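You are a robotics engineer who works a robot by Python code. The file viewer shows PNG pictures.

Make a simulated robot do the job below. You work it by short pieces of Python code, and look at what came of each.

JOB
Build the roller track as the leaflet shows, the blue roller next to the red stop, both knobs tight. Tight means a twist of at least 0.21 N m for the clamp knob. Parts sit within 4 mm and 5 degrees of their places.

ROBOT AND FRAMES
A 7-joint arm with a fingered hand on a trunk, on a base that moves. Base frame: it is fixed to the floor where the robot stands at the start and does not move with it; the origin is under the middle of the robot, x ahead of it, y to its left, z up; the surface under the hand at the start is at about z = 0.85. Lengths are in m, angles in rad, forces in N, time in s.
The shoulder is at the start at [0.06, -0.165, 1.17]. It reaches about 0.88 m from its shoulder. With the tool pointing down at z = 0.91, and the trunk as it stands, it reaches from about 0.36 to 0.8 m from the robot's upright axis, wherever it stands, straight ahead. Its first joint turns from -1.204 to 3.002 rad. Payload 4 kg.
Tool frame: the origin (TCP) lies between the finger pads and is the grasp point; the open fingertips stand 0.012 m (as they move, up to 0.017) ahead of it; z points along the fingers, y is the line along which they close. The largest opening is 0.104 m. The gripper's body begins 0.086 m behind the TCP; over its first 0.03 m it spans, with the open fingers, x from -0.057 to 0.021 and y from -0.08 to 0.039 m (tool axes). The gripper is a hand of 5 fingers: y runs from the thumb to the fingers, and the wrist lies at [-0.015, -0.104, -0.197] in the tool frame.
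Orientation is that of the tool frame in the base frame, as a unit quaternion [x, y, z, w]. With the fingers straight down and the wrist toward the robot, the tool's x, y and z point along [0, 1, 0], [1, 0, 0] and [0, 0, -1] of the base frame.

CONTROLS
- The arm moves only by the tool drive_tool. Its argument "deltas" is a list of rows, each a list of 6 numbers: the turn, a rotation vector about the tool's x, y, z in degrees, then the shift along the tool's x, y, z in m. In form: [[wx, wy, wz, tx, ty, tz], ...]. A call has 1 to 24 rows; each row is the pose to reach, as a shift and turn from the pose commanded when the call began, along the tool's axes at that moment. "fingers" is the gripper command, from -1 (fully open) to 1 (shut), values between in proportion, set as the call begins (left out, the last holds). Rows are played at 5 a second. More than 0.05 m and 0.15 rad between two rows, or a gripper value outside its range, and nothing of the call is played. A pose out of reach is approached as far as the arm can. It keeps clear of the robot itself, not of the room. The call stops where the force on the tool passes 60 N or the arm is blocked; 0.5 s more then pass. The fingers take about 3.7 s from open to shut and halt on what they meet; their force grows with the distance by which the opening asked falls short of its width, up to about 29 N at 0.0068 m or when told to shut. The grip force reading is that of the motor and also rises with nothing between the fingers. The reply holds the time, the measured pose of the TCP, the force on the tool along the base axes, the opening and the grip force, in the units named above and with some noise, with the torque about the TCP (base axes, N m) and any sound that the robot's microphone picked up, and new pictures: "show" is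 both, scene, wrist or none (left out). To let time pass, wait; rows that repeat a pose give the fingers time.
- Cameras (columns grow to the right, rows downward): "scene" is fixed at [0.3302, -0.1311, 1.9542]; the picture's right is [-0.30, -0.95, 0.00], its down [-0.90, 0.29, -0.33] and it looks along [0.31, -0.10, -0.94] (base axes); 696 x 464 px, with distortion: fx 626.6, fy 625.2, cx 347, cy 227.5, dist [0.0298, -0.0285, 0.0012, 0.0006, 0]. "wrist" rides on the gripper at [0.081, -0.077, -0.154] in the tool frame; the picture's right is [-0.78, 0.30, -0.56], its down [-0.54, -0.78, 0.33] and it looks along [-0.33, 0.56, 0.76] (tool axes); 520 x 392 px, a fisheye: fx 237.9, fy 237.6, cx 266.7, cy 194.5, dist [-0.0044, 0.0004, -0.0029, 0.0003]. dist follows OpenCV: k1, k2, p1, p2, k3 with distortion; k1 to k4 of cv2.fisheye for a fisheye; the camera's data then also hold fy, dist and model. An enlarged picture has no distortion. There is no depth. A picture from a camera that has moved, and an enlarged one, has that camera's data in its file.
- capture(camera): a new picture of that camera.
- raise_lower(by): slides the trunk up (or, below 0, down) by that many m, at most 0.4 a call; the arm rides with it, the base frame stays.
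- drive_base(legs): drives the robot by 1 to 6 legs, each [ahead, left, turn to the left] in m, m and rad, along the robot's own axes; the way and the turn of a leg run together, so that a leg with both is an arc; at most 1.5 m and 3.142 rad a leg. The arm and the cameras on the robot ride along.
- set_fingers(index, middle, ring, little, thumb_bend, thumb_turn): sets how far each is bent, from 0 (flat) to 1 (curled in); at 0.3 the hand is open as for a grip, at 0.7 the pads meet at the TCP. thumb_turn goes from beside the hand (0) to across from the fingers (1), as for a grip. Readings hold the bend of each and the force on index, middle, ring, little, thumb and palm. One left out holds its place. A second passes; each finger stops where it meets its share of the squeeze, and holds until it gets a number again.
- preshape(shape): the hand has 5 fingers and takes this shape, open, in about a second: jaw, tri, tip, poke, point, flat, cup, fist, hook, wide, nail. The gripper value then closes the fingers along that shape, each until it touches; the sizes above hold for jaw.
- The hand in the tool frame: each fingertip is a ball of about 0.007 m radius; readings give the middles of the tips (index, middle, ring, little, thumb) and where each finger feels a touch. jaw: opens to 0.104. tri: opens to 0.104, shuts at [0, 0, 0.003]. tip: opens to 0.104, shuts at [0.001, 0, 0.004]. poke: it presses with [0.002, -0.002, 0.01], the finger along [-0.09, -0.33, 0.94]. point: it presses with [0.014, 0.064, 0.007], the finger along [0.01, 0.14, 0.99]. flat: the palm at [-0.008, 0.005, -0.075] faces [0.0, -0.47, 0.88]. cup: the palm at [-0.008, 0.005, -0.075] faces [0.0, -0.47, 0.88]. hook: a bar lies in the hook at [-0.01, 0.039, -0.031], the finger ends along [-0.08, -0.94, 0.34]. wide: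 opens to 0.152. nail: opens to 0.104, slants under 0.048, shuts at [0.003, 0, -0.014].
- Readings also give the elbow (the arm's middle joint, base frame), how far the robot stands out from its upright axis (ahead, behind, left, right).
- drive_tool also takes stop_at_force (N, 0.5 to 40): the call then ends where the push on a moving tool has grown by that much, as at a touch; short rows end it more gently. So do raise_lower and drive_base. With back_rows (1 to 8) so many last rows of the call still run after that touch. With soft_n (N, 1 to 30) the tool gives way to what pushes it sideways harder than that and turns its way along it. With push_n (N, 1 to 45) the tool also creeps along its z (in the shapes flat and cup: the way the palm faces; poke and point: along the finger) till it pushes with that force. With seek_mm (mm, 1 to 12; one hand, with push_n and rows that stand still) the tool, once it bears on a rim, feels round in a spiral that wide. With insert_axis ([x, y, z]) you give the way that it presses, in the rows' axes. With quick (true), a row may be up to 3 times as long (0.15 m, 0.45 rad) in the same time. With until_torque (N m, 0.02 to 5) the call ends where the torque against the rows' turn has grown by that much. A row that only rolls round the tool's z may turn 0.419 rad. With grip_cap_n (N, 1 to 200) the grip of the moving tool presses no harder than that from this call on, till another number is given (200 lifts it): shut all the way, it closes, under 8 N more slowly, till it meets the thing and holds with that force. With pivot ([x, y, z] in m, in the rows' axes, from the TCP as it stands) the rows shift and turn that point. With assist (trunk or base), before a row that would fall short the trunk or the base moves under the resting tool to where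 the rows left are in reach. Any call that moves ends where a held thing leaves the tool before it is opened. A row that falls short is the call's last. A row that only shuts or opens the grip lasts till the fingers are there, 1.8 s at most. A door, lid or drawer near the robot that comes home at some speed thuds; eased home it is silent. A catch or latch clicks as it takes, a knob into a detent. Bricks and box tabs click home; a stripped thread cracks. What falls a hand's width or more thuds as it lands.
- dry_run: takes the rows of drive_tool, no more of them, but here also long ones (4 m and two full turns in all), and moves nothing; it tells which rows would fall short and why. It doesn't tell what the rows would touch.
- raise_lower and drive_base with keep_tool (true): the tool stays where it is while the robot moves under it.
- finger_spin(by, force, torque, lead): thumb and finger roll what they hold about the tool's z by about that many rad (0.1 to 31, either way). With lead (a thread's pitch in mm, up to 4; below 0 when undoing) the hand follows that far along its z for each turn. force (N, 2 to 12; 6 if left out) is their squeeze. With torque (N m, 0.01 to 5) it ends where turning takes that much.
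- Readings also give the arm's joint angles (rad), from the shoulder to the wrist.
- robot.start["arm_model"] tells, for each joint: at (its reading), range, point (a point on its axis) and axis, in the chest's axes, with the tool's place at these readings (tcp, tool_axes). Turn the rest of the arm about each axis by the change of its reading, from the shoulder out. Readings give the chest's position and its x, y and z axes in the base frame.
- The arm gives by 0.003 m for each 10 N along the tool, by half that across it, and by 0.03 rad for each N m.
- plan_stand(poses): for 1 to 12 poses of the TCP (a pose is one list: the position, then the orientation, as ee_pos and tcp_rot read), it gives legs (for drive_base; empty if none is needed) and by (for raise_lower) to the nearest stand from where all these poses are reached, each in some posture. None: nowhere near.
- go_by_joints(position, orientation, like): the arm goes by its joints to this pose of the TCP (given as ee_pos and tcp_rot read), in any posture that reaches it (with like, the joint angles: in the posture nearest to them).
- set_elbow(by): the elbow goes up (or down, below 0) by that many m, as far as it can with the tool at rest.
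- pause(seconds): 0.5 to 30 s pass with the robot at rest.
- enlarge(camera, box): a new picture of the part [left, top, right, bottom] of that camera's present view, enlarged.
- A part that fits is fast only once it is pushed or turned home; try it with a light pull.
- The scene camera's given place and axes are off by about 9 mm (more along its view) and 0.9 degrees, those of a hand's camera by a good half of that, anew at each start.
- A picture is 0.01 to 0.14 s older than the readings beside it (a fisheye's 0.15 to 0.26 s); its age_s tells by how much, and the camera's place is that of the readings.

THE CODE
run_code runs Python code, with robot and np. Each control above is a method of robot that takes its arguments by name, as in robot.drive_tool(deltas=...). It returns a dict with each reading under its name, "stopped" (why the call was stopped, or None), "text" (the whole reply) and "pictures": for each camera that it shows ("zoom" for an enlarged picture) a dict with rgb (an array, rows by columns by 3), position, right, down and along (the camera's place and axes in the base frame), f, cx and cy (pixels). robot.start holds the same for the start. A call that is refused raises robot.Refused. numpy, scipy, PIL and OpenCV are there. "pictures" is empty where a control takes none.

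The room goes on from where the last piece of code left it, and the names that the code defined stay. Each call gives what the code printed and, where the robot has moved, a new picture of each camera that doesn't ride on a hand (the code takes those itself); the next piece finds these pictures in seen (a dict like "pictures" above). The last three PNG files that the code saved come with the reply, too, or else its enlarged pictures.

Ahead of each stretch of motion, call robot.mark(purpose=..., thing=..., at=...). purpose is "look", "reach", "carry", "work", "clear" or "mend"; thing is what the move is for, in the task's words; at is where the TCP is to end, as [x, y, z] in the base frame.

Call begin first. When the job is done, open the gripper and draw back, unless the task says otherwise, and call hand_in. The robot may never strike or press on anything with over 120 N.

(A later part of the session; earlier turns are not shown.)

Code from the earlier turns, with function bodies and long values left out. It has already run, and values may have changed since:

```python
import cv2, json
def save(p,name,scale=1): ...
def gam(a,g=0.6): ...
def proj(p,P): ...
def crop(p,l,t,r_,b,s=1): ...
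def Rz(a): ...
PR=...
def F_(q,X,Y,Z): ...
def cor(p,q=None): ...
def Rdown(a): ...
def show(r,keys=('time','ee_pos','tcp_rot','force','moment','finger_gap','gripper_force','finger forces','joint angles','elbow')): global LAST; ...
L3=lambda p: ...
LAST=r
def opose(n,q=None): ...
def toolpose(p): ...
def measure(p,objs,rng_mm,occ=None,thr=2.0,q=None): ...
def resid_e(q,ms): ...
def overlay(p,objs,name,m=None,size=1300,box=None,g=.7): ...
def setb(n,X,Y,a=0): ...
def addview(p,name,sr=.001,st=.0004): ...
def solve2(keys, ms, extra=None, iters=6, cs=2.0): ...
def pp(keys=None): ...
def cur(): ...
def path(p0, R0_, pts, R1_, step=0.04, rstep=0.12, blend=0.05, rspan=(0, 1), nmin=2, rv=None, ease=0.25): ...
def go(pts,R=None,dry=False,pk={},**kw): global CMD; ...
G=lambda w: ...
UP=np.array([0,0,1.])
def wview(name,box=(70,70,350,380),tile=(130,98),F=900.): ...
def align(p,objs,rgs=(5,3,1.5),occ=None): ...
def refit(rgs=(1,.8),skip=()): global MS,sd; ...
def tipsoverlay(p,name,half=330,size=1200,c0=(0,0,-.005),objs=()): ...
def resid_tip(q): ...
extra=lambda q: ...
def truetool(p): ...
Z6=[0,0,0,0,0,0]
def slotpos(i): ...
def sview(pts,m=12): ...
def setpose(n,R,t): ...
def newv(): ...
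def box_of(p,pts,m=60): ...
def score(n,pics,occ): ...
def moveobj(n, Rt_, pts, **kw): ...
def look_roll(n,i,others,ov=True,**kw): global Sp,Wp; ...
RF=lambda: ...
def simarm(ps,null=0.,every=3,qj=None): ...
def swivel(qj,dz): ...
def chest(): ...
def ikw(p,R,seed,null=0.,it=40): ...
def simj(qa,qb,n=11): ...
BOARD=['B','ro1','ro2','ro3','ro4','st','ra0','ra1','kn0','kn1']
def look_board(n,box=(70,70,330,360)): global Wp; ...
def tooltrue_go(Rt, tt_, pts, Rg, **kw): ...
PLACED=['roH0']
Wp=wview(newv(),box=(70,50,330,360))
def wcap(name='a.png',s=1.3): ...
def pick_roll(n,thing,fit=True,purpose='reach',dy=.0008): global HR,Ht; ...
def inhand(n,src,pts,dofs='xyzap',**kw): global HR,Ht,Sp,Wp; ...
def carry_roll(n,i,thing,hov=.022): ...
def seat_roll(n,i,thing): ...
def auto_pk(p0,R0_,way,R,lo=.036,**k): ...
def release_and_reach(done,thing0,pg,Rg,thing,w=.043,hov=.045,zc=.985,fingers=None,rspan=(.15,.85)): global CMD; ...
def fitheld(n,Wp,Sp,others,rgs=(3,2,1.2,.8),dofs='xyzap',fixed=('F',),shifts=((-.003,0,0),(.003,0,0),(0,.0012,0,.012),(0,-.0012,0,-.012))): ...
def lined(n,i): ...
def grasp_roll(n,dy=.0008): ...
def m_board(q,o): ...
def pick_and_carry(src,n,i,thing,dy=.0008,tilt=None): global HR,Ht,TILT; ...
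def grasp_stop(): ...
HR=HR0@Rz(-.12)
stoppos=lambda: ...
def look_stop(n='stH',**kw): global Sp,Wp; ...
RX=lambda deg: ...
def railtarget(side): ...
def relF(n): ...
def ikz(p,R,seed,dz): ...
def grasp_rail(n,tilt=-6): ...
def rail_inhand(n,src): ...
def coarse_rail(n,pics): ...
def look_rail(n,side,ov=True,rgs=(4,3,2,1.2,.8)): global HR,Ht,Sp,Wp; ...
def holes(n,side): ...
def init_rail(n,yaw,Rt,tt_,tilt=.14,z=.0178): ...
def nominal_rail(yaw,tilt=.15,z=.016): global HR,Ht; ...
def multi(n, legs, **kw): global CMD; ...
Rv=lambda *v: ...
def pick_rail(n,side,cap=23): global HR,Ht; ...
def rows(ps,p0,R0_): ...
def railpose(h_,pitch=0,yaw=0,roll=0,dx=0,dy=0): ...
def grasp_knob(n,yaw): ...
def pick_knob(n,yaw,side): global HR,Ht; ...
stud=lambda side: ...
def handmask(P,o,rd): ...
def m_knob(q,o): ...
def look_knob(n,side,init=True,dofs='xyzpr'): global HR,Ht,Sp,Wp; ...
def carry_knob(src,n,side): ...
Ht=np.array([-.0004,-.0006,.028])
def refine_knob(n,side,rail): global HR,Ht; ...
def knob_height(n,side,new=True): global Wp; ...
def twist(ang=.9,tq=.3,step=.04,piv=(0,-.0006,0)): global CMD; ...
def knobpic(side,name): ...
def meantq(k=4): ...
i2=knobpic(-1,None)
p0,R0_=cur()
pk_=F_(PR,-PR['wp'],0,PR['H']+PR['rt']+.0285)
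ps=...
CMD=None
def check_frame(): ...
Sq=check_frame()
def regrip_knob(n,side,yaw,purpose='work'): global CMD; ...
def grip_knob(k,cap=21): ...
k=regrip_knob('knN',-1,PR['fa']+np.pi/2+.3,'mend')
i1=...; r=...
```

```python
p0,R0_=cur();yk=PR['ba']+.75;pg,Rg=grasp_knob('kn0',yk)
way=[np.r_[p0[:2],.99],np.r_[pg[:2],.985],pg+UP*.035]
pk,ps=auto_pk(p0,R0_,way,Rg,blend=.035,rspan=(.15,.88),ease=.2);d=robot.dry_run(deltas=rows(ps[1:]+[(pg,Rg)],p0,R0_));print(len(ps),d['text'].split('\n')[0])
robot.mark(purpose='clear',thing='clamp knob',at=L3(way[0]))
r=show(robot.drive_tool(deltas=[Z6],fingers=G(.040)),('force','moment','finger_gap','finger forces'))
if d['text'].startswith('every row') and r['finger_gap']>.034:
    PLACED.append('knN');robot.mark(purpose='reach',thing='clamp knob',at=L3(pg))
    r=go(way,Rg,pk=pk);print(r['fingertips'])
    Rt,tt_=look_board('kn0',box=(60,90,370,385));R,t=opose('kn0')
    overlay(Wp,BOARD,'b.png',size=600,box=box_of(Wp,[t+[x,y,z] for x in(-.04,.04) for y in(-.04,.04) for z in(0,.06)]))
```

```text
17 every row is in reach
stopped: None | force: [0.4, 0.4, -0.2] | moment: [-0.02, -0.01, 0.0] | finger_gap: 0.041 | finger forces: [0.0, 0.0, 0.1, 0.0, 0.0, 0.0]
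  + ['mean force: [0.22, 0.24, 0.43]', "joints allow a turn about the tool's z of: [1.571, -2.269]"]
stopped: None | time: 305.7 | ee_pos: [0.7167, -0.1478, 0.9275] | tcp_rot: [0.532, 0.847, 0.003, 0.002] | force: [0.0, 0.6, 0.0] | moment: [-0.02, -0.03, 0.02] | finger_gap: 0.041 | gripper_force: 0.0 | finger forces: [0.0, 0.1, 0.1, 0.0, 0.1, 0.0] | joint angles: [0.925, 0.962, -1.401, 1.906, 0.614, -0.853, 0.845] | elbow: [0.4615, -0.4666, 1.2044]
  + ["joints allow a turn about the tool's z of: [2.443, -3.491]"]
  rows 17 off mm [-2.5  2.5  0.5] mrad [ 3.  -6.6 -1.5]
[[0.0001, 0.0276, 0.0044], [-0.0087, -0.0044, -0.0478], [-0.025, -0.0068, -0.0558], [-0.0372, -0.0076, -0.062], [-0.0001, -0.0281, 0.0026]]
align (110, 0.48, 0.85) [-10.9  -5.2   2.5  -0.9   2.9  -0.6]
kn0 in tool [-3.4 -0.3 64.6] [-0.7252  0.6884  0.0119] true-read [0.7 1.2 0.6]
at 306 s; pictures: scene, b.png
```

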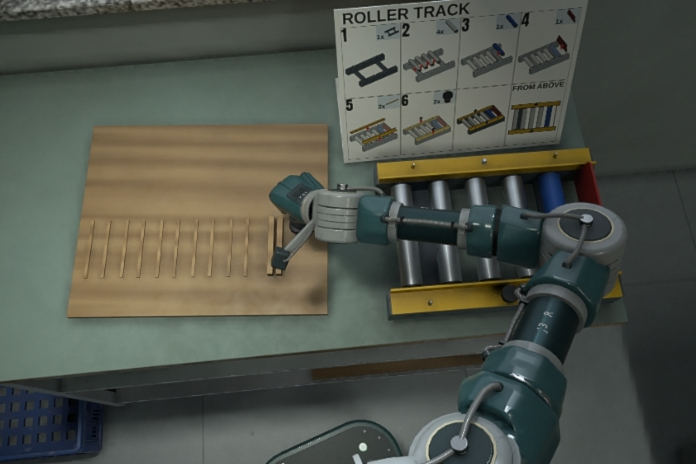

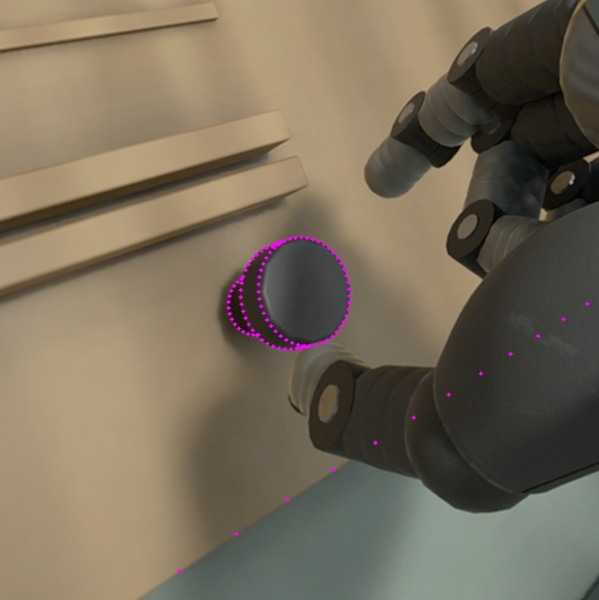

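```python
def pick_knob(n,yaw,side):
    global HR,Ht,CMD
    Rt,tt_=truetool(Wp);Ro,to=opose(n);Rg=Rdown(yaw);pg=to+UP*.0275+Rg[:,1]*.0008
    robot.mark(purpose='reach',thing='clamp knob',at=L3(pg))
    r=tooltrue_go(Rt,tt_,[pg+UP*.02,pg],Rg,pk=dict(step=.008,blend=.01,rspan=(0,.5)),stop_at_force=5)
    if r['stopped']: return False
    Rt,tt_=look_board(n,box=(60,90,370,385));HR,Ht=Rt.T@Ro,Rt.T@(to-tt_)
    if np.linalg.norm(Ht-[0,-.0008,.0275])>.003: return False
    sh=np.array([Ht[0],Ht[1]+.0006,0]);r=show(robot.drive_tool(deltas=[[0,0,0,*map(float,sh)]]*7,fingers=1,grip_cap_n=9));print(r['fingertips'])
    CMD=(CMD[0]+CMD[1]@sh,CMD[1]);Ht=Ht-sh
    return r['gripper_force']>5 and r['finger_gap']>.02
ok=pick_knob('kn0',yk,1);print(ok)
if ok:
    carry_knob('kn0','knF',1)
else: wcap()
```

```text
stopped: None | time: 307.9 | ee_pos: [0.72, -0.1552, 0.8907] | tcp_rot: [0.532, 0.847, 0.002, -0.005] | force: [0.6, -0.1, -0.1] | moment: [0.01, 0.0, 0.01] | finger_gap: 0.041 | gripper_force: 0.1 | finger forces: [0.0, 0.0, 0.0, 0.0, 0.0, 0.0] | joint angles: [0.867, 0.934, -1.41, 1.815, 0.583, -0.773, 0.834] | elbow: [0.4573, -0.4613, 1.1915]
  + ["joints allow a turn about the tool's z of: [2.443, -0.349]"]
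  rows 7 off mm [-1.7 -1.6  0.8] mrad [ 1.1 -3.5 -1. ]
align (111, 0.63, 0.9) [-2.5  0.8  0.7  0.4  1.1 -1.1]
kn0 in tool [ 1.9  0.8 27.7] [-0.7255  0.6882 -0.0093] true-read [-0.5  2.7  0.5]
stopped: None | time: 309.7 | ee_pos: [0.7205, -0.1519, 0.8916] | tcp_rot: [0.532, 0.847, 0.002, -0.005] | force: [0.2, -0.4, 0.2] | moment: [-0.02, -0.01, 0.01] | finger_gap: 0.0248 | gripper_force: 9.2 | finger forces: [7.7, 0.0, 0.1, 0.0, 7.8, 0.1] | joint angles: [0.869, 0.929, -1.41, 1.813, 0.583, -0.777, 0.836] | elbow: [0.4583, -0.4612, 1.1924]
  + ['mean force: [-0.11, -0.05, 0.19]', 'touch: [[-0.0003, 0.012, 0.0041], -, -, -, [-0.0002, -0.0162, 0.0033]]', "joints allow a turn about the tool's z of: [2.443, -0.349]"]
[[-0.0003, 0.0163, 0.004], [-0.0087, -0.0036, -0.0534], [-0.025, -0.0074, -0.0623], [-0.0364, -0.0077, -0.0681], [-0.0009, -0.0218, 0.003]]
True
20 every row is in reach
stopped: None | time: 314.6 | ee_pos: [0.7249, -0.5068, 0.9597] | tcp_rot: [0.063, 0.998, 0.0, 0.001] | force: [0.2, 0.7, -0.3] | moment: [-0.01, -0.03, -0.02] | finger_gap: 0.0244 | gripper_force: 9.2 | finger forces: [7.6, 0.0, 0.0, 0.0, 7.7, 0.1] | joint angles: [1.051, 1.136, -1.304, 0.777, 2.211, -1.424, -1.88] | elbow: [0.4345, -0.5025, 1.2524]
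  + ['touch: [[0.0, 0.0122, 0.0033], -, -, -, [0.0001, -0.0165, 0.0031]]', "joints allow a turn about the tool's z of: [1.047, -0.524]"]
  rows 20 off mm [-0.4  1.5  2. ] mrad [-0.1 -2.   2.6]
[[-0.0003, 0.0163, 0.004], [-0.0091, -0.0015, -0.0589], [-0.0254, -0.0051, -0.0643], [-0.0367, -0.0068, -0.0712], [-0.0009, -0.0218, 0.003]]
align (377, 0.63, 0.82) [ 3.7 -0.9  0.6 -0.6 -1.1 -1.6]
scores [53, 43, 55, 55, 50] fit (454, 0.63, 0.84) view [ 2.  -0.4  0.2 -0.6 -0.7 -1.3]
knF in frame mm [125.08  -0.19  74.1 ] yaw,pitch,roll mrad [861.8 -13.5   8.2]
in tool [ 0.96 -2.44 27.68] [-0.7252  0.6884 -0.0129]
knob bottom off stud top mm [-1.79 -0.19  8.79] head [-1.86 -0.58 33.78] axis [-0.003 -0.016  1.   ] TCP [-1.08  2.32 36.47]
at 315 s; pictures: scene, a.png, b.png
```

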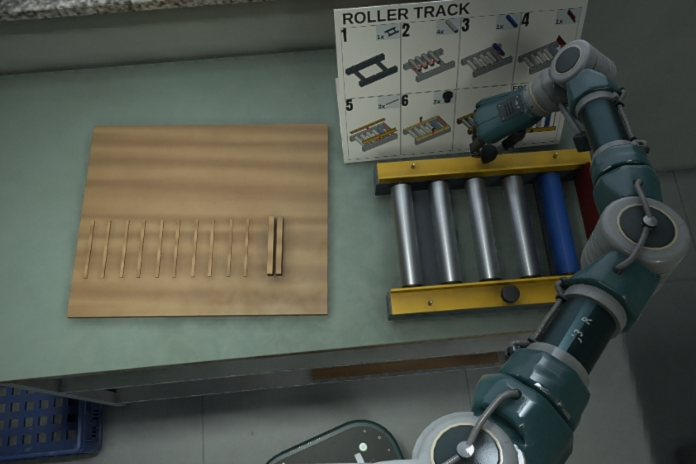

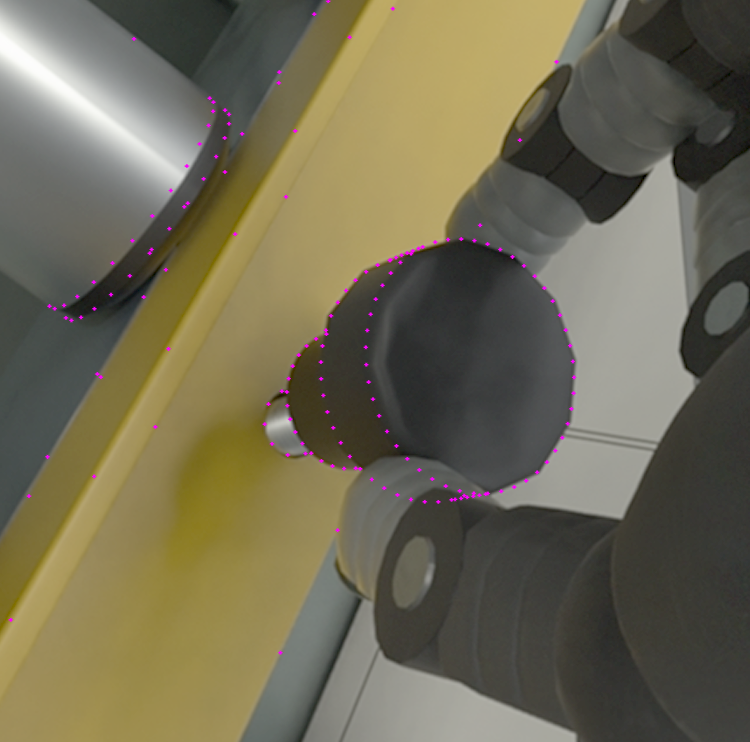

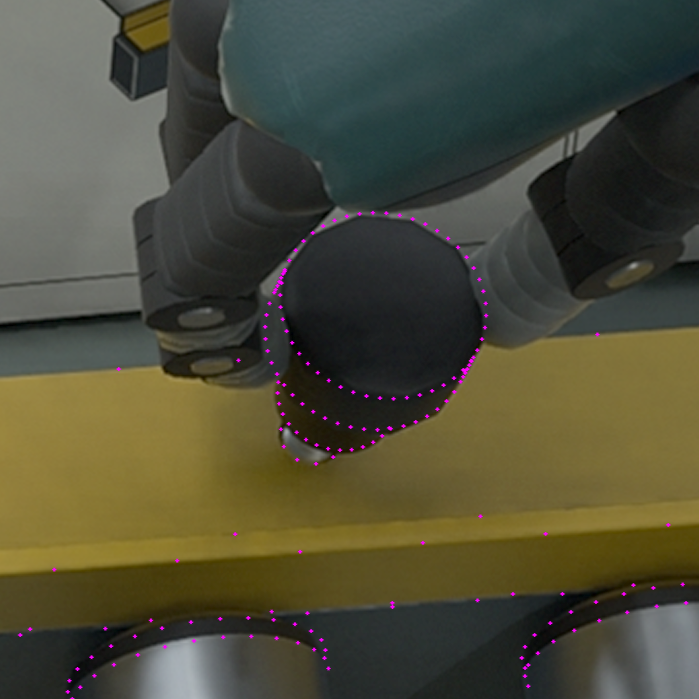

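```python
R,t=opose('knF');setpose('knF',R,t-RF()[:,0]*.0003);z0=cur()[0][2]
r=moveobj('knF',Rz(.22)@opose('knF')[0],[stud(1)+UP*.004,stud(1)-UP*.0065],pk=dict(step=.002,rstep=.08,blend=.001,rspan=(0,.38)),stop_at_force=3);print('sank',z0-cur()[0][2],r['fingertips'])
look_knob('knF',1)
```

```text
stopped: stopped in row 10: the force on the tool changed by as much as was asked; the commanded pose now lies on the row's line, as far along as the tool got | time: 317.1 | ee_pos: [0.727, -0.5092, 0.9463] | tcp_rot: [-0.045, 0.999, 0.0, 0.0] | force: [0.9, -0.9, 0.1] | moment: [0.0, 0.02, 0.0] | finger_gap: 0.0244 | gripper_force: 9.3 | finger forces: [7.6, 0.0, 0.1, 0.0, 8.2, 0.0] | joint angles: [1.091, 0.993, -1.312, 0.543, 2.128, -1.597, -2.126] | elbow: [0.4721, -0.4737, 1.2403]
  + ['touch: [[-0.0003, 0.0123, 0.004], -, -, -, [0.0003, -0.016, 0.0033]]', "joints allow a turn about the tool's z of: [1.396, -0.175]", "stopped in row 10: the force on the tool changed by as much as was asked; the commanded pose now lies on the row's line, as far along as the tool got"]
  rows 11 off mm [-0.3 -1.1  3.9] mrad [ 0.   0.  -1.3]
sank 0.013399999999999967 [[-0.0003, 0.0163, 0.004], [-0.0091, -0.0015, -0.0589], [-0.0254, -0.0051, -0.0643], [-0.0367, -0.0068, -0.0712], [0.0001, -0.0209, 0.0029]]
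align (324, 0.65, 0.82) [ 3.3 -1.   1.1 -0.3 -0.9 -0.2]
scores [52, 45, 54, 52, 35] fit (402, 0.71, 0.83) view [ 2.2 -0.5  1.  -0.3 -0.6  0.1]
knF in frame mm [126.86  -0.2   61.87] yaw,pitch,roll mrad [1079.3   19.9    1.5]
in tool [ 1.01 -2.7  27.71] [-0.7251  0.6884  0.0192]
knob bottom off stud top mm [-0.01 -0.2  -3.45] head [ 0.26  0.22 21.55] axis [0.011 0.017 1.   ] TCP [ 0.14  2.68 24.27]
at 317 s; pictures: scene, a.png, b.png
```

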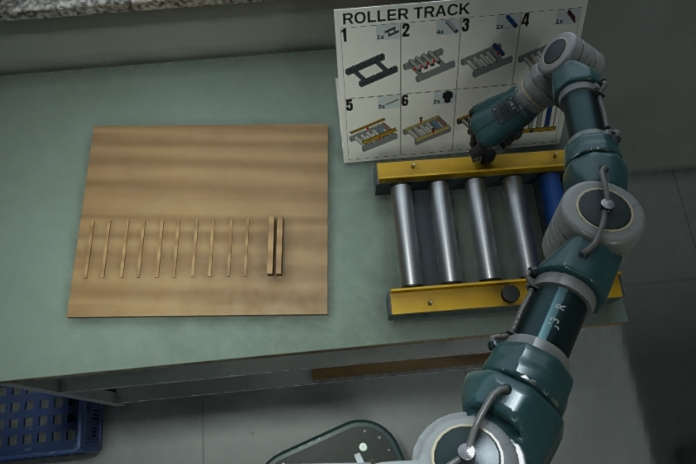

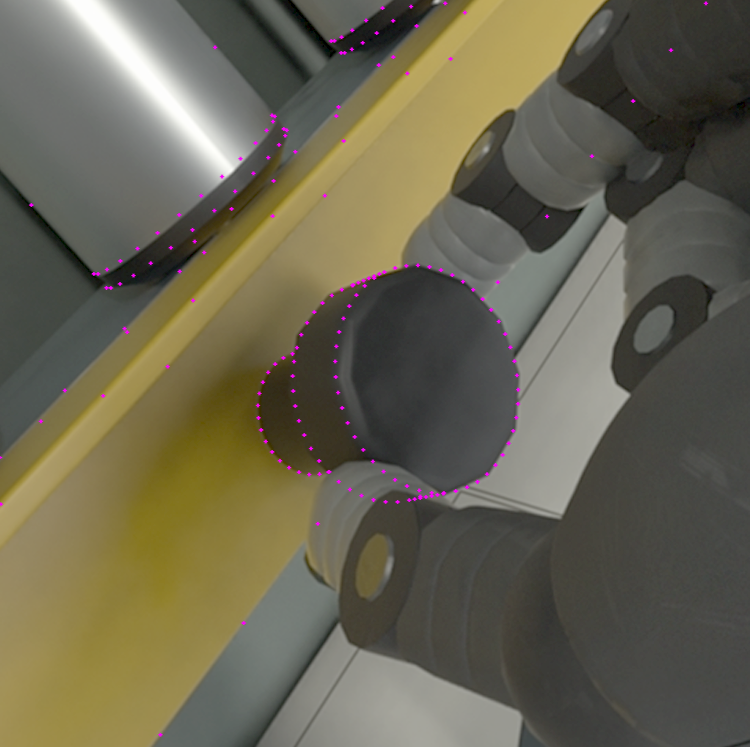

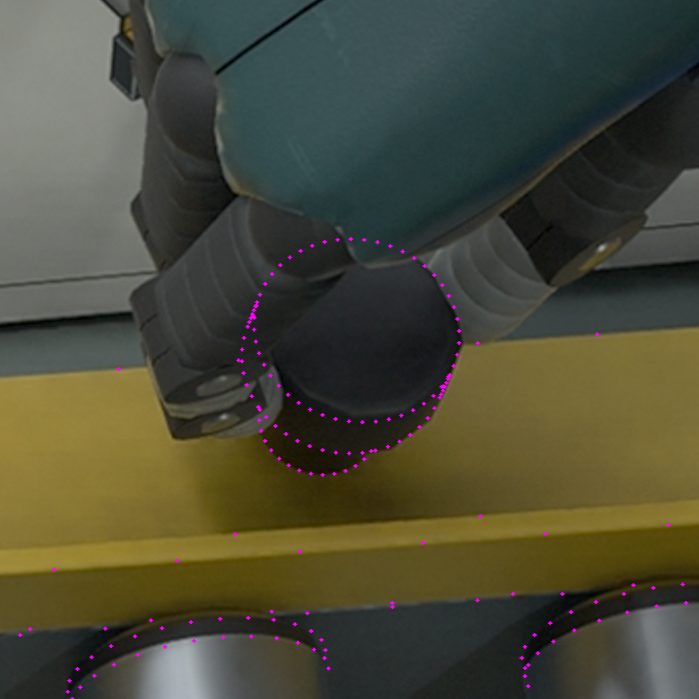

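```python
robot.mark(purpose='work',thing='clamp knob',at=L3(cur()[0]-UP*.0045))
r=show(robot.finger_spin(by=24,lead=1.25,torque=.3));CMD=None;print(r['fingertips'])
knob_height('knF',1)
```

```text
stopped: None | time: 403.4 | ee_pos: [0.7313, -0.5002, 0.9422] | tcp_rot: [0.456, 0.89, 0.007, -0.001] | force: [-0.4, -0.2, 1.0] | moment: [0.0, -0.02, -0.03] | finger_gap: 0.0583 | gripper_force: 0.1 | finger forces: [0.0, 0.0, 0.1, 0.0, 0.1, 0.1] | joint angles: [0.473, 1.33, -0.777, 1.262, 2.019, -0.775, -0.988] | elbow: [0.3523, -0.5393, 1.2506]
  + ['mean force: [-1.12, 2.33, -0.44]', 'fingers rolled: 21.59', 'strokes: 31']
[[-0.0001, 0.0351, 0.0042], [-0.0071, -0.0038, -0.047], [-0.0256, -0.0069, -0.0553], [-0.0359, -0.0077, -0.0618], [-0.0002, -0.0371, 0.0032]]
align (310, 0.61, 0.84) [ 2.   0.2 -1.8 -0.3 -0.2 -0.4]
scores [66, 66, 66] fit (399, 0.63, 0.86) view [ 1.2  0.4 -2.  -0.2  0.  -0.4]
knF in frame mm [126.87   0.    57.2 ] yaw,pitch,roll mrad [228.7   0.    0. ]
in tool [ -4.58 -10.73  29.45] [-0.5827  0.8127  0.0034]
gap under knob mm -0.08
at 403 s; pictures: scene, a.png
```

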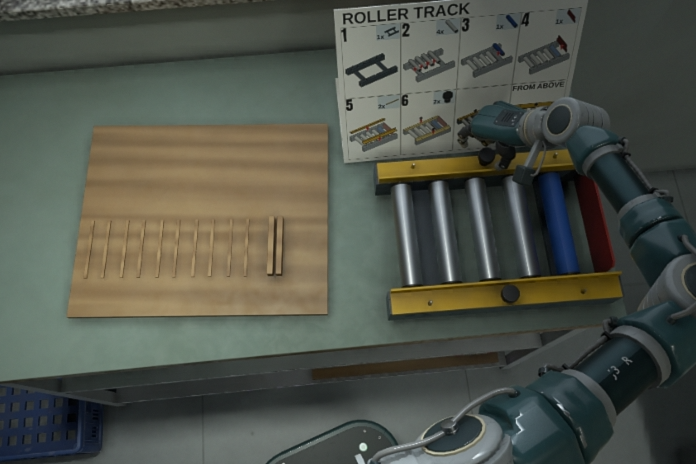

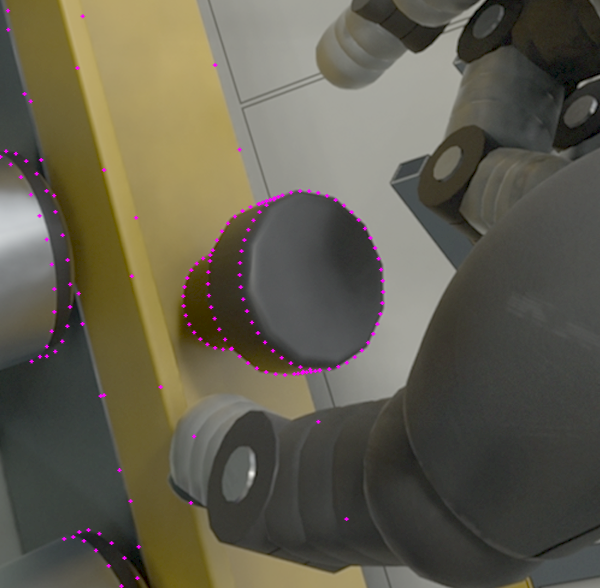

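```python
print([l for l in LAST['text'].split('\n')][-6:])
Rt,tt_=truetool(Wp);Rg=Rdown(PR['fa']+np.pi/2+.15);pg=F_(PR,PR['wp'],0,PR['H']+PR['rt']+.0262)+Rg[:,1]*.0008
robot.mark(purpose='work',thing='clamp knob',at=L3(pg));CMD=None
r=tooltrue_go(Rt,tt_,[pg+UP*.005,pg],Rg,pk=dict(rstep=.14,step=.005,blend=.002,rspan=(.05,.8)),fingers=G(.044));knob_height('knF',1)
Rt,tt_=truetool(Wp);k=Rt.T@(opose('knF')[1]+UP*.024-tt_);print(k)
if np.linalg.norm(k-[0,-.0008,.0022])<.003:
    i0=knobpic(1,None);grip_knob(k)
    r=twist(.72,.3,.03);i1=knobpic(1,None);save(np.hstack([i0,i1]),'b.png')
```

```text
['robot x, y, heading: [0.1899, -0.0617, 0.101]', 'stands out: [0.549, 0.24, 0.24, 0.62]', 'chest position: [0.19, -0.0653, 1.3291]', 'chest axes: [[0.995, 0.0999, -0.0016], [-0.0999, 0.995, 0.0044], [0.002, -0.0042, 1.0]]', 'fingers rolled: 21.59', 'strokes: 31']
stopped: None | time: 406.4 | ee_pos: [0.7251, -0.508, 0.9393] | tcp_rot: [0.04, 0.999, -0.002, 0.001] | force: [0.1, -0.4, -0.3] | moment: [0.0, 0.0, 0.03] | finger_gap: 0.0455 | gripper_force: 0.1 | finger forces: [0.0, 0.1, 0.0, 0.0, 0.1, 0.0] | joint angles: [0.833, 1.018, -0.784, 0.682, 1.855, -1.564, -1.908] | elbow: [0.4418, -0.482, 1.2086]
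  + ["joints allow a turn about the tool's z of: [1.222, -0.349]"]
  rows 10 off mm [-0.3  1.   0.4] mrad [-5.8 -2.1 -3.1]
align (335, 0.61, 0.85) [ 3.5 -0.9  1.3  0.5 -1.4 -0.9]
scores [73, 73, 73] fit (434, 0.61, 0.87) view [ 1.6 -1.2  0.9  0.4 -1.  -0.6]
knF in frame mm [126.87   0.    57.19] yaw,pitch,roll mrad [228.7   0.    0. ]
in tool [ 0.22 -0.95 26.09] [-0.9968  0.0804  0.0021]
gap under knob mm -0.1
[ 0.0002 -0.001   0.0021]
stopped: None | time: 409.6 | ee_pos: [0.7255, -0.5086, 0.9413] | tcp_rot: [0.04, 0.999, -0.001, 0.001] | force: [-1.9, -1.3, 0.5] | moment: [0.0, 0.01, 0.04] | finger_gap: 0.0223 | gripper_force: 21.1 | finger forces: [18.5, 0.1, 0.0, 0.0, 20.7, 0.0] | joint angles: [0.836, 1.014, -0.784, 0.675, 1.854, -1.567, -1.911] | elbow: [0.4428, -0.4828, 1.2114]
  + ['mean force: [-1.17, -1.27, 0.99]', 'touch: [[0.0004, 0.0135, 0.0043], -, -, -, [0.0002, -0.0143, 0.0029]]', "joints allow a turn about the tool's z of: [1.222, -0.349]"]
[[-0.0001, 0.0179, 0.0042], [-0.0075, -0.0021, -0.0587], [-0.0252, -0.0054, -0.0659], [-0.037, -0.0054, -0.0715], [-0.0004, -0.0202, 0.0025]]
stopped: stopped in row 14: the torque grew by the amount asked; the commanded pose is now the measured one | time: 414.4 | ee_pos: [0.7252, -0.5083, 0.9402] | tcp_rot: [0.221, 0.975, 0.0, -0.003] | force: [3.5, -2.4, 0.0] | moment: [-0.04, 0.03, 0.34] | finger_gap: 0.0221 | gripper_force: 20.8 | finger forces: [20.0, 0.0, 0.1, 0.1, 21.2, 0.0] | joint angles: [0.644, 1.161, -0.742, 0.944, 1.997, -1.262, -1.543] | elbow: [0.3957, -0.5126, 1.2194]
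  + ['touch: [[-0.0007, 0.013, 0.0045], -, -, -, [-0.0014, -0.0153, 0.0026]]', "joints allow a turn about the tool's z of: [0.873, -0.698]", 'stopped in row 14: the torque grew by the amount asked; the commanded pose is now the measured one']
turned 0.366 [[0.0007, 0.0172, 0.0039], [-0.0075, -0.0021, -0.0587], [-0.0247, -0.0036, -0.0662], [-0.037, -0.0054, -0.0715], [-0.0007, -0.0202, 0.0039]]
at 414 s; pictures: scene, a.png, b.png
```

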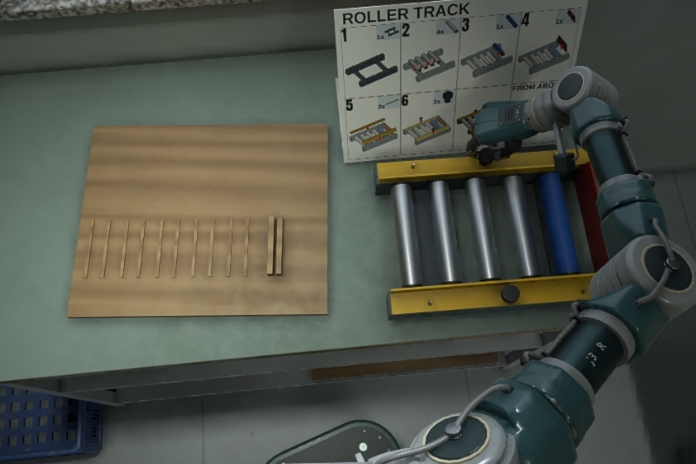

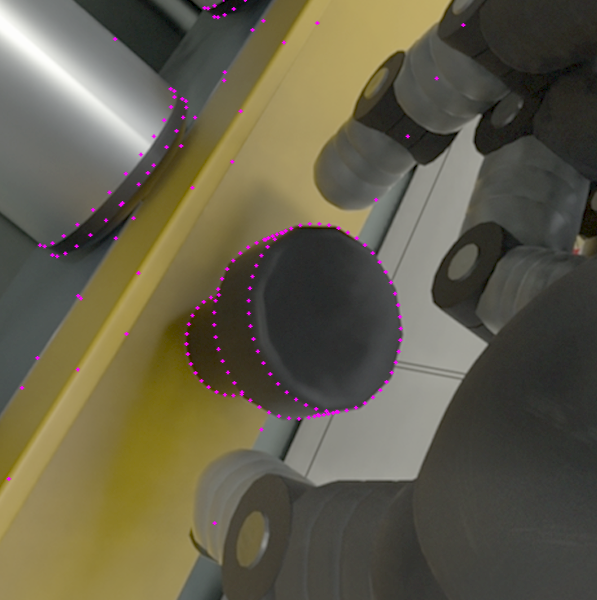

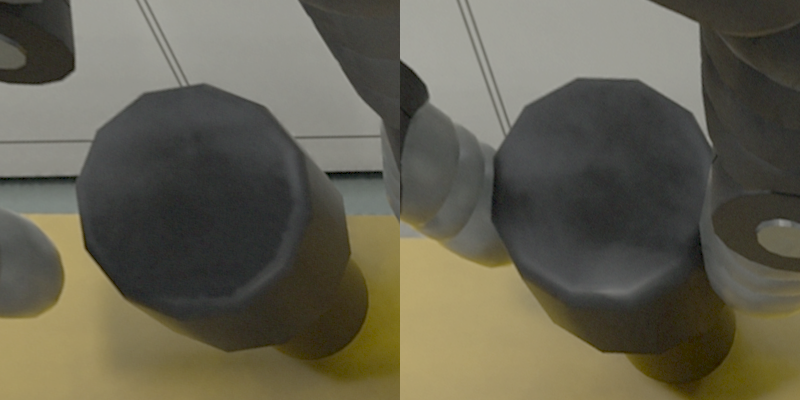

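```python
p0,R0_=cur();end=np.array([.56,-.33,1.13]);Re=Rdown(.6)
way=[p0+UP*.09,end];pk,ps=auto_pk(p0,R0_,way,Re,blend=.05,rspan=(.2,1.0),ease=.25);d=robot.dry_run(deltas=rows(ps,p0,R0_));print(d['text'].split('\n')[0])
robot.mark(purpose='clear',thing='clamp knob',at=L3(end))
r=show(robot.drive_tool(deltas=[Z6],fingers=G(.042)),('force','moment','finger_gap','finger forces'))
if d['text'].startswith('every row') and r['finger_gap']>.034:
    PLACED.append('knF');r=go(way,Re,pk=pk,fingers=-1)
    Sp=check_frame();Wp=wview(newv(),box=(90,170,400,392),tile=(110,83));align(Wp,['F','B']+PLACED,(4,3,2,1))
    for n in PLACED:
        oth=['F']+[p for p in PLACED if p!=n]
        fitheld(n,Wp,Sp,oth,dofs='xyz' if n[:2]=='kn' else 'xyza',fixed=oth,rgs=(1.5,1,.8),shifts=())
    save(gam(Sp,.65),'a.png',1100/Sp['rgb'].shape[1]);wcap('b.png',2)
```

```text
every row is in reach
stopped: None | force: [-0.8, 0.0, 0.2] | moment: [0.03, 0.02, 0.01] | finger_gap: 0.0423 | finger forces: [0.0, 0.1, 0.0, 0.0, 0.0, 0.0]
  + ['mean force: [-0.83, 3.33, 0.7]', "joints allow a turn about the tool's z of: [0.873, -0.698]"]
stopped: None | time: 419.8 | ee_pos: [0.562, -0.3307, 1.1294] | tcp_rot: [0.466, 0.885, -0.001, -0.002] | force: [0.3, -0.6, 0.3] | moment: [0.01, 0.01, -0.01] | finger_gap: 0.0977 | gripper_force: 0.0 | finger forces: [0.1, 0.1, 0.1, 0.0, 0.0, 0.0] | joint angles: [0.333, 2.208, -0.737, 2.381, 2.035, -0.305, -0.298] | elbow: [0.2435, -0.5011, 1.5151]
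  + ["joints allow a turn about the tool's z of: [0.175, -3.491]"]
  rows 13 off mm [ 2.  -0.7 -0.6] mrad [0.1 4.5 1.5]
frame moved mm/mrad [0.11, 0.02, -0.02] (59, 0.35, 1.0)
align (613, 0.59, 0.86) [-0.6  0.1  0.4 -1.   0.5 -0.6]
scores [56] fit (609, 0.56, 0.87) view [-0.5  0.9  0.4 -0.8  0.4 -0.4]
roH0 in frame mm [  0.13 -49.27  43.25] yaw,pitch,roll mrad [3. 0. 0.]
in tool [-180.9   -87.49  229.65] [-0.7343  0.6788 -0.0051]
scores [30] fit (590, 0.5, 0.88) view [-0.6  1.1  0.3 -0.6  0.5 -0.4]
roH1 in frame mm [ 0.54 19.49 44.08] yaw,pitch,roll mrad [-3.9  0.   0. ]
in tool [-134.68  -36.62  228.8 ] [-0.7389  0.6738 -0.0053]
scores [64] fit (606, 0.46, 0.88) view [-0.6  1.1  0.3 -0.7  0.5 -0.4]
roH2 in frame mm [ 0.51 86.75 43.25] yaw,pitch,roll mrad [-4.2  0.   0. ]
in tool [-89.14  12.89 229.59] [-0.7391  0.6736 -0.0053]
scores [121] fit (666, 0.44, 0.89) view [-0.8  0.9  0.3 -0.7  0.5 -0.5]
roH3 in frame mm [  0.2  155.23  43.08] yaw,pitch,roll mrad [1. 0. 0.]
in tool [-42.54  63.12 229.66] [-0.7356  0.6774 -0.0051]
scores [43] fit (591, 0.44, 0.88) view [-1.   1.2  0.1 -0.6  0.6 -0.4]
roH4 in frame mm [  -0.07 -116.7    43.58] yaw,pitch,roll mrad [-0.4  0.   0. ]
in tool [-226.38 -137.25  229.39] [-0.7364  0.6765 -0.0053]
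scores [28] fit (593, 0.43, 0.89) view [-0.6  0.9  0.3 -0.7  0.5 -0.5]
stH in frame mm [   0.85 -175.36   14.75] yaw,pitch,roll mrad [ 4.8  0.  -3.4]
in tool [-266.81 -179.74  258.1 ] [-0.7331  0.6802 -0.0051]
scores [104] fit (645, 0.4, 0.89) view [-0.6  0.8  0.4 -0.8  0.4 -0.5]
raF in frame mm [100.7    0.22  53.2 ] yaw,pitch,roll mrad [-3.3  0.   0. ]
in tool [-221.39   16.95  219.12] [-0.7385  0.6742 -0.005 ]
scores [71] fit (614, 0.39, 0.92) view [-0.4  1.2  0.3 -0.6  0.4 -0.3]
raN in frame mm [-102.92    1.21   60.37] yaw,pitch,roll mrad [3140.8    0.     0. ]
in tool [ -70.83 -120.12  213.11] [ 0.7368 -0.6761  0.0055]
scores [114] fit (659, 0.41, 0.92) view [-0.5  1.2  0.3 -0.6  0.4 -0.4]
knN in frame mm [-126.99    0.42   58.13] yaw,pitch,roll mrad [228.7   0.    0. ]
in tool [ -53.62 -136.99  215.44] [-0.5638  0.8259 -0.0054]
scores [40] fit (623, 0.41, 0.91) view [-0.5  1.1  0.3 -0.6  0.4 -0.4]
knF in frame mm [127.74  -0.4   55.47] yaw,pitch,roll mrad [228.7   0.    0. ]
in tool [-241.73   34.78  216.71] [-0.5637  0.8259 -0.0053]
at 433 s; pictures: scene, a.png, b.png
```

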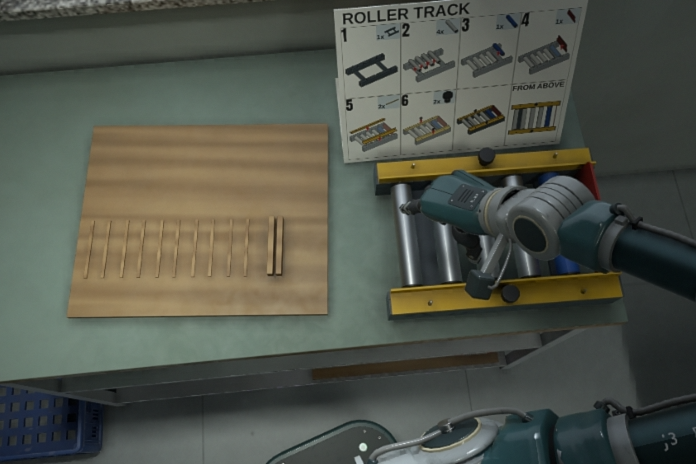

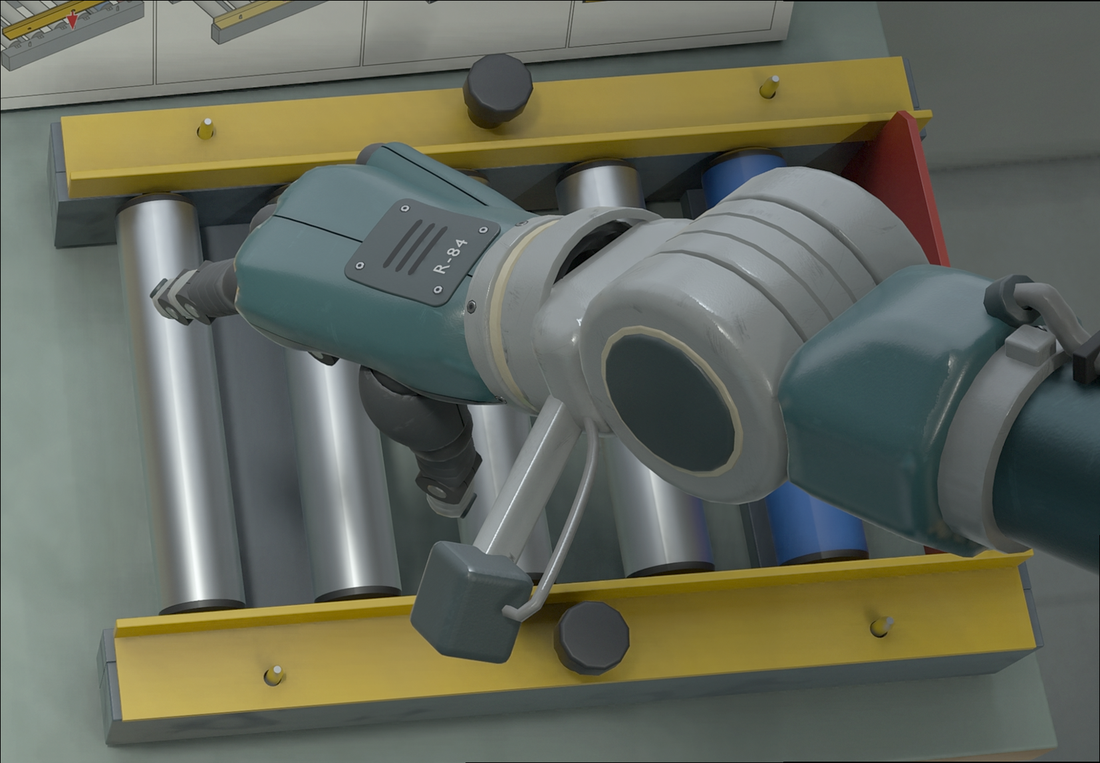

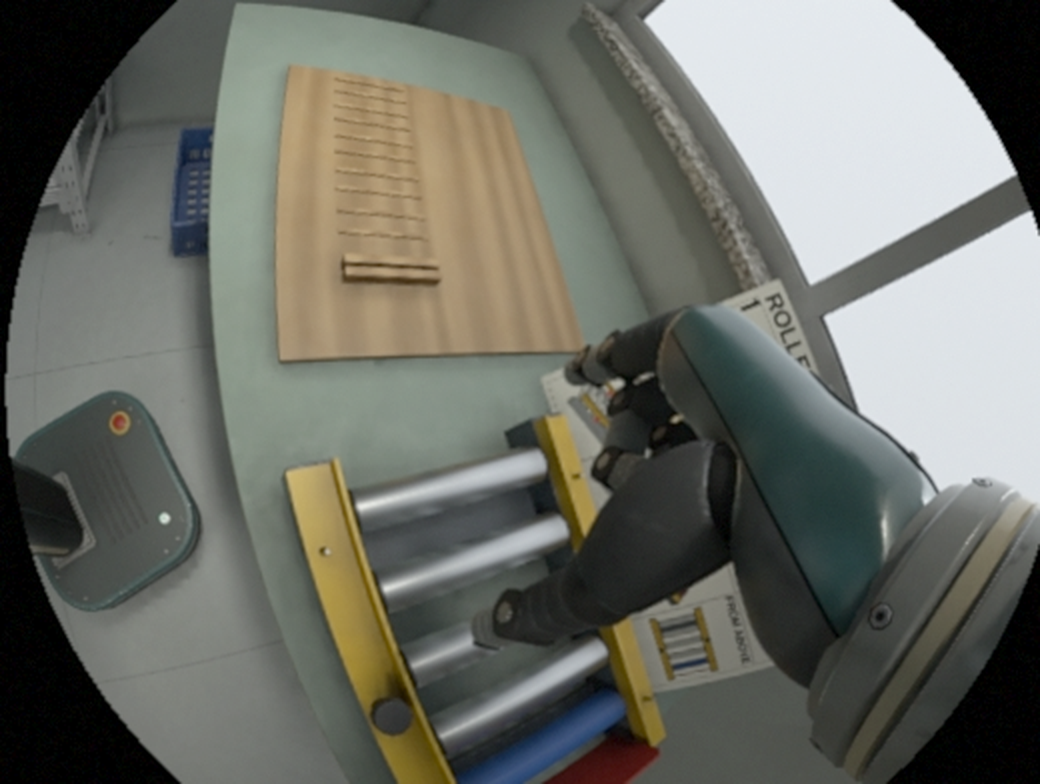

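```python
oth=['F']+[p for p in PLACED if p!='raN'];Rr,tr=railtarget(-1)
setpose('knN',np.eye(3),F_(PR,-PR['wp'],0,PR['H']+PR['rt']))
for dz in(0,.002,.004,.007):
    setpose('raN',Rr,tr+UP*dz-RF()@[.0006+dz*.2,-.0004-dz*.2,0]);fitheld('raN',Wp,Sp,oth,dofs='xya',fixed=oth,rgs=(1.5,1,.8),shifts=())
setpose('raN',Rr,tr);fitheld('raN',Wp,Sp,oth,dofs='xya',fixed=oth,rgs=(1.5,1,.8),shifts=());fitheld('raN',Wp,Sp,oth,dofs='xyza',fixed=oth,rgs=(.6,.6),shifts=())
ims=[]
for P in(F_(PR,-.12,.17,.055),F_(PR,-.12,-.165,.055),F_(PR,.12,-.165,.055)):
    u,v=proj(cor(Sp),P)[0];ims.append(gam(crop(Sp,u-190,v-130,u+190,v+130,1.3),.6))
save(np.hstack(ims),'a.png');overlay(Wp,['F']+PLACED,'b.png',size=800,box=box_of(Wp,[F_(PR,x,y,.06) for x in(-.15,-.08) for y in(-.03,.21)]))
print(robot.dry_run(deltas=[Z6])['text'])
```

```text
scores [46] fit (635, 0.45, 0.88) view [-0.5  0.8  0.4 -0.8  0.4 -0.5]
raN in frame mm [-101.53    0.66   53.13] yaw,pitch,roll mrad [3140.6    0.     0. ]
in tool [ -72.17 -119.55  220.21] [ 0.7371 -0.6758  0.005 ]
scores [50] fit (622, 0.43, 0.9) view [-0.4  1.   0.4 -0.7  0.4 -0.4]
raN in frame mm [-101.95    0.71   55.13] yaw,pitch,roll mrad [3140.1    0.     0. ]
in tool [ -71.85 -119.81  218.27] [ 0.7373 -0.6755  0.0053]
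scores [58] fit (620, 0.43, 0.89) view [-0.3  1.2  0.3 -0.6  0.4 -0.3]
raN in frame mm [-102.36    0.83   57.13] yaw,pitch,roll mrad [3140.1    0.     0. ]
in tool [ -71.5  -120.01  216.35] [ 0.7373 -0.6755  0.0055]
scores [70] fit (619, 0.42, 0.91) view [-0.3  1.1  0.4 -0.7  0.4 -0.4]
raN in frame mm [-102.87    1.25   60.13] yaw,pitch,roll mrad [3140.9    0.     0. ]
in tool [ -70.79 -120.04  213.3 ] [ 0.7368 -0.6761  0.0053]
scores [45] fit (636, 0.44, 0.88) view [-0.5  0.8  0.4 -0.8  0.4 -0.5]
raN in frame mm [-101.51    0.66   53.13] yaw,pitch,roll mrad [3140.6    0.     0. ]
in tool [ -72.18 -119.54  220.21] [ 0.737  -0.6759  0.0051]
scores [70] fit (618, 0.41, 0.91) view [-0.3  1.3  0.4 -0.6  0.4 -0.3]
raN in frame mm [-102.77    1.02   59.58] yaw,pitch,roll mrad [3140.7    0.     0. ]
in tool [ -71.06 -120.15  213.9 ] [ 0.7369 -0.676   0.0055]
Traceback (most recent call last):
  File "code99", line 10, in <module>
    save(np.hstack(ims),'a.png');overlay(Wp,['F']+PLACED,'b.png',size=800,box=box_of(Wp,[F_(PR,x,y,.06) for x in(-.15,-.08) for y in(-.03,.21)]))
         ~~~~~~~~~^^^^^
ValueError: all the input array dimensions except for the concatenation axis must match exactly, but along dimension 0, the array at index 0 has size 337 and the array at index 1 has size 338
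at 433 s; pictures: none, as the robot has not moved
```

```python
setpose('raN',Rr,tr);ms=fitheld('raN',Wp,Sp,oth,dofs='xya',fixed=oth,rgs=(1.5,1,.8),shifts=())
u,v=np.round(proj(cor(Sp),F_(PR,-.12,.165,.055))[0]);overlay(Sp,['F']+PLACED,'a.png',ms[1][1],size=1000,box=(u-170,v-130,u+170,v+130))
u,v=np.round(proj(cor(Sp),F_(PR,-.12,-.165,.055))[0]);overlay(Sp,['F']+PLACED,'c.png',ms[1][1],size=1000,box=(u-170,v-130,u+170,v+130))
overlay(Wp,['F']+PLACED,'b.png',ms[0][1],size=1000,box=box_of(Wp,[F_(PR,x,y,.06) for x in(-.145,-.09) for y in(.11,.205)],20))
print(robot.dry_run(deltas=[Z6])['text'])
```

```text
scores [45] fit (633, 0.44, 0.88) view [-0.4  0.8  0.5 -0.8  0.3 -0.5]
raN in frame mm [-101.51    0.65   53.13] yaw,pitch,roll mrad [3140.6    0.     0. ]
in tool [ -72.18 -119.54  220.21] [ 0.7371 -0.6758  0.0051]
every row is in reach
fingertips at the last pose, as now bent (base frame): [[0.609, -0.298, 1.128], [0.562, -0.34, 1.177], [0.569, -0.355, 1.186], [0.575, -0.366, 1.192], [0.511, -0.364, 1.128]]
at 435 s; pictures: scene, a.png, c.png, b.png
```

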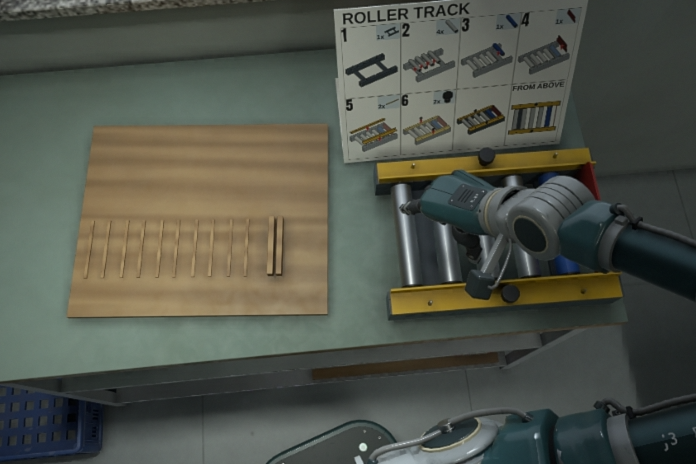

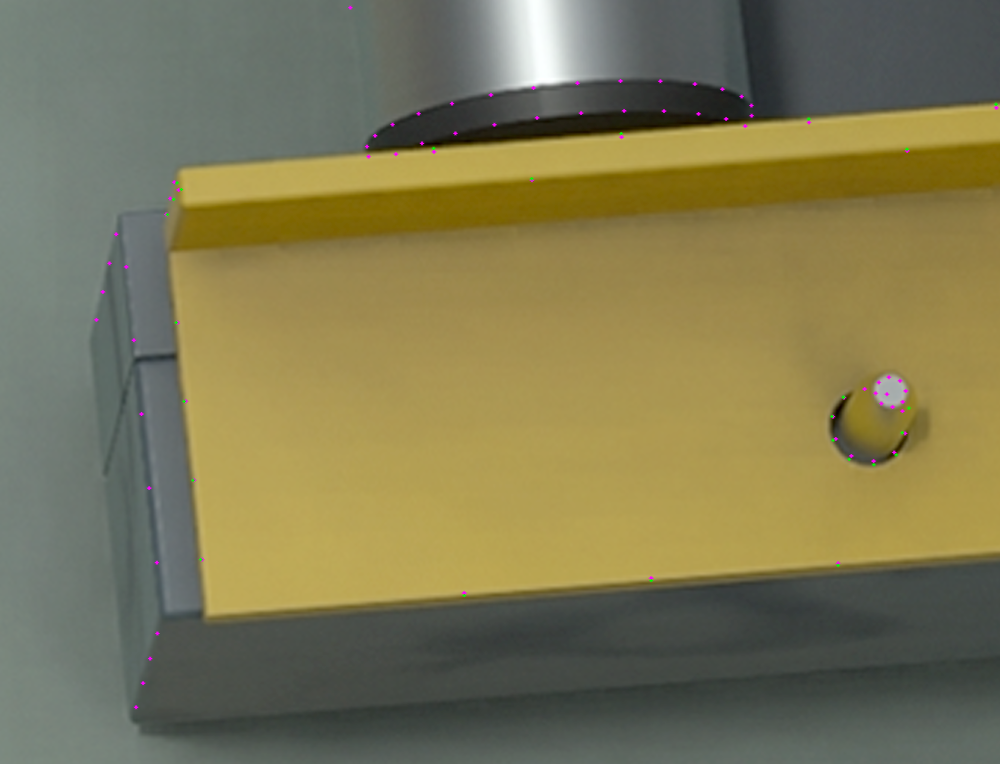

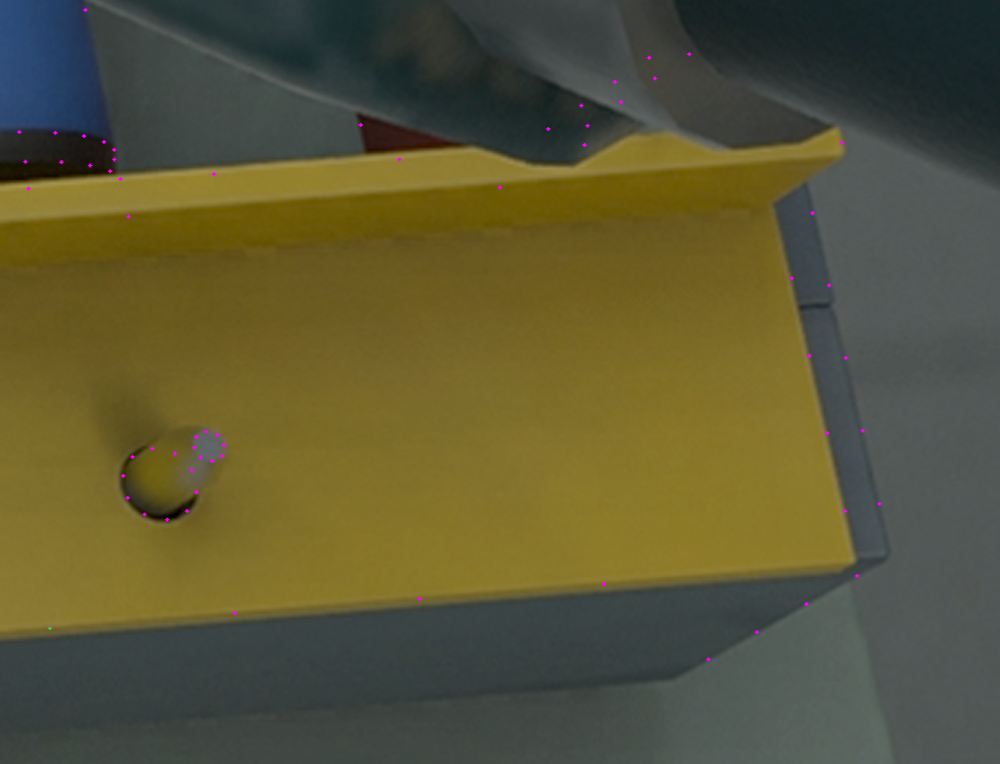

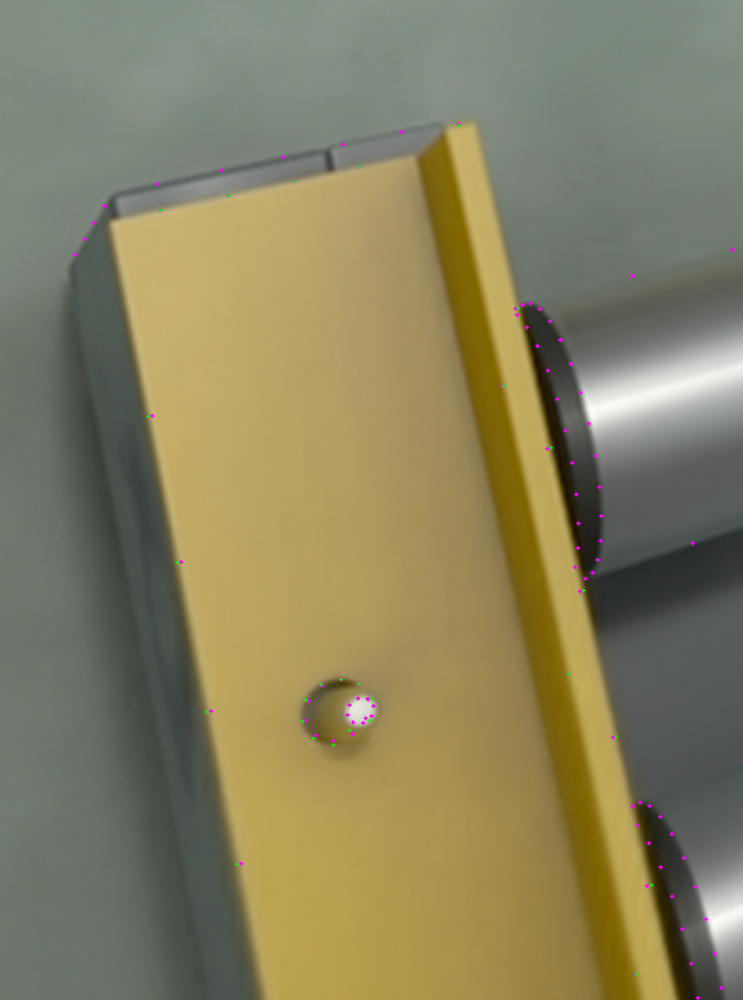

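```python
r=show(robot.pause(seconds=2),('time','ee_pos','force','finger_gap'))
Sq=sview([F_(PR,x,y,.06) for x in(-.14,.14) for y in(-.2,.2)])
ims=[]
for side in(-1,1):
    u,v=np.round(proj(cor(Sp),stud(side)+UP*.018)[0]);ims+=[gam(crop(p,u-80,v-80,u+80,v+80,2),.5) for p in(Sp,Sq)]
save(np.hstack(ims),'a.png')
df=np.abs(cv2.GaussianBlur(Sp['rgb'].astype(np.float32),(0,0),1.5)-cv2.GaussianBlur(Sq['rgb'].astype(np.float32),(0,0),1.5)).max(2);print('changed px',int((df>15).sum()),'of',df.size)
```

```text
stopped: None | time: 438.9 | ee_pos: [0.562, -0.3303, 1.1301] | force: [-0.6, -0.8, -0.1] | finger_gap: 0.0977
  + ['mean force: [-0.28, -0.15, 0.1]']
changed px 0 of 1898792
at 444 s; pictures: scene, a.png
```

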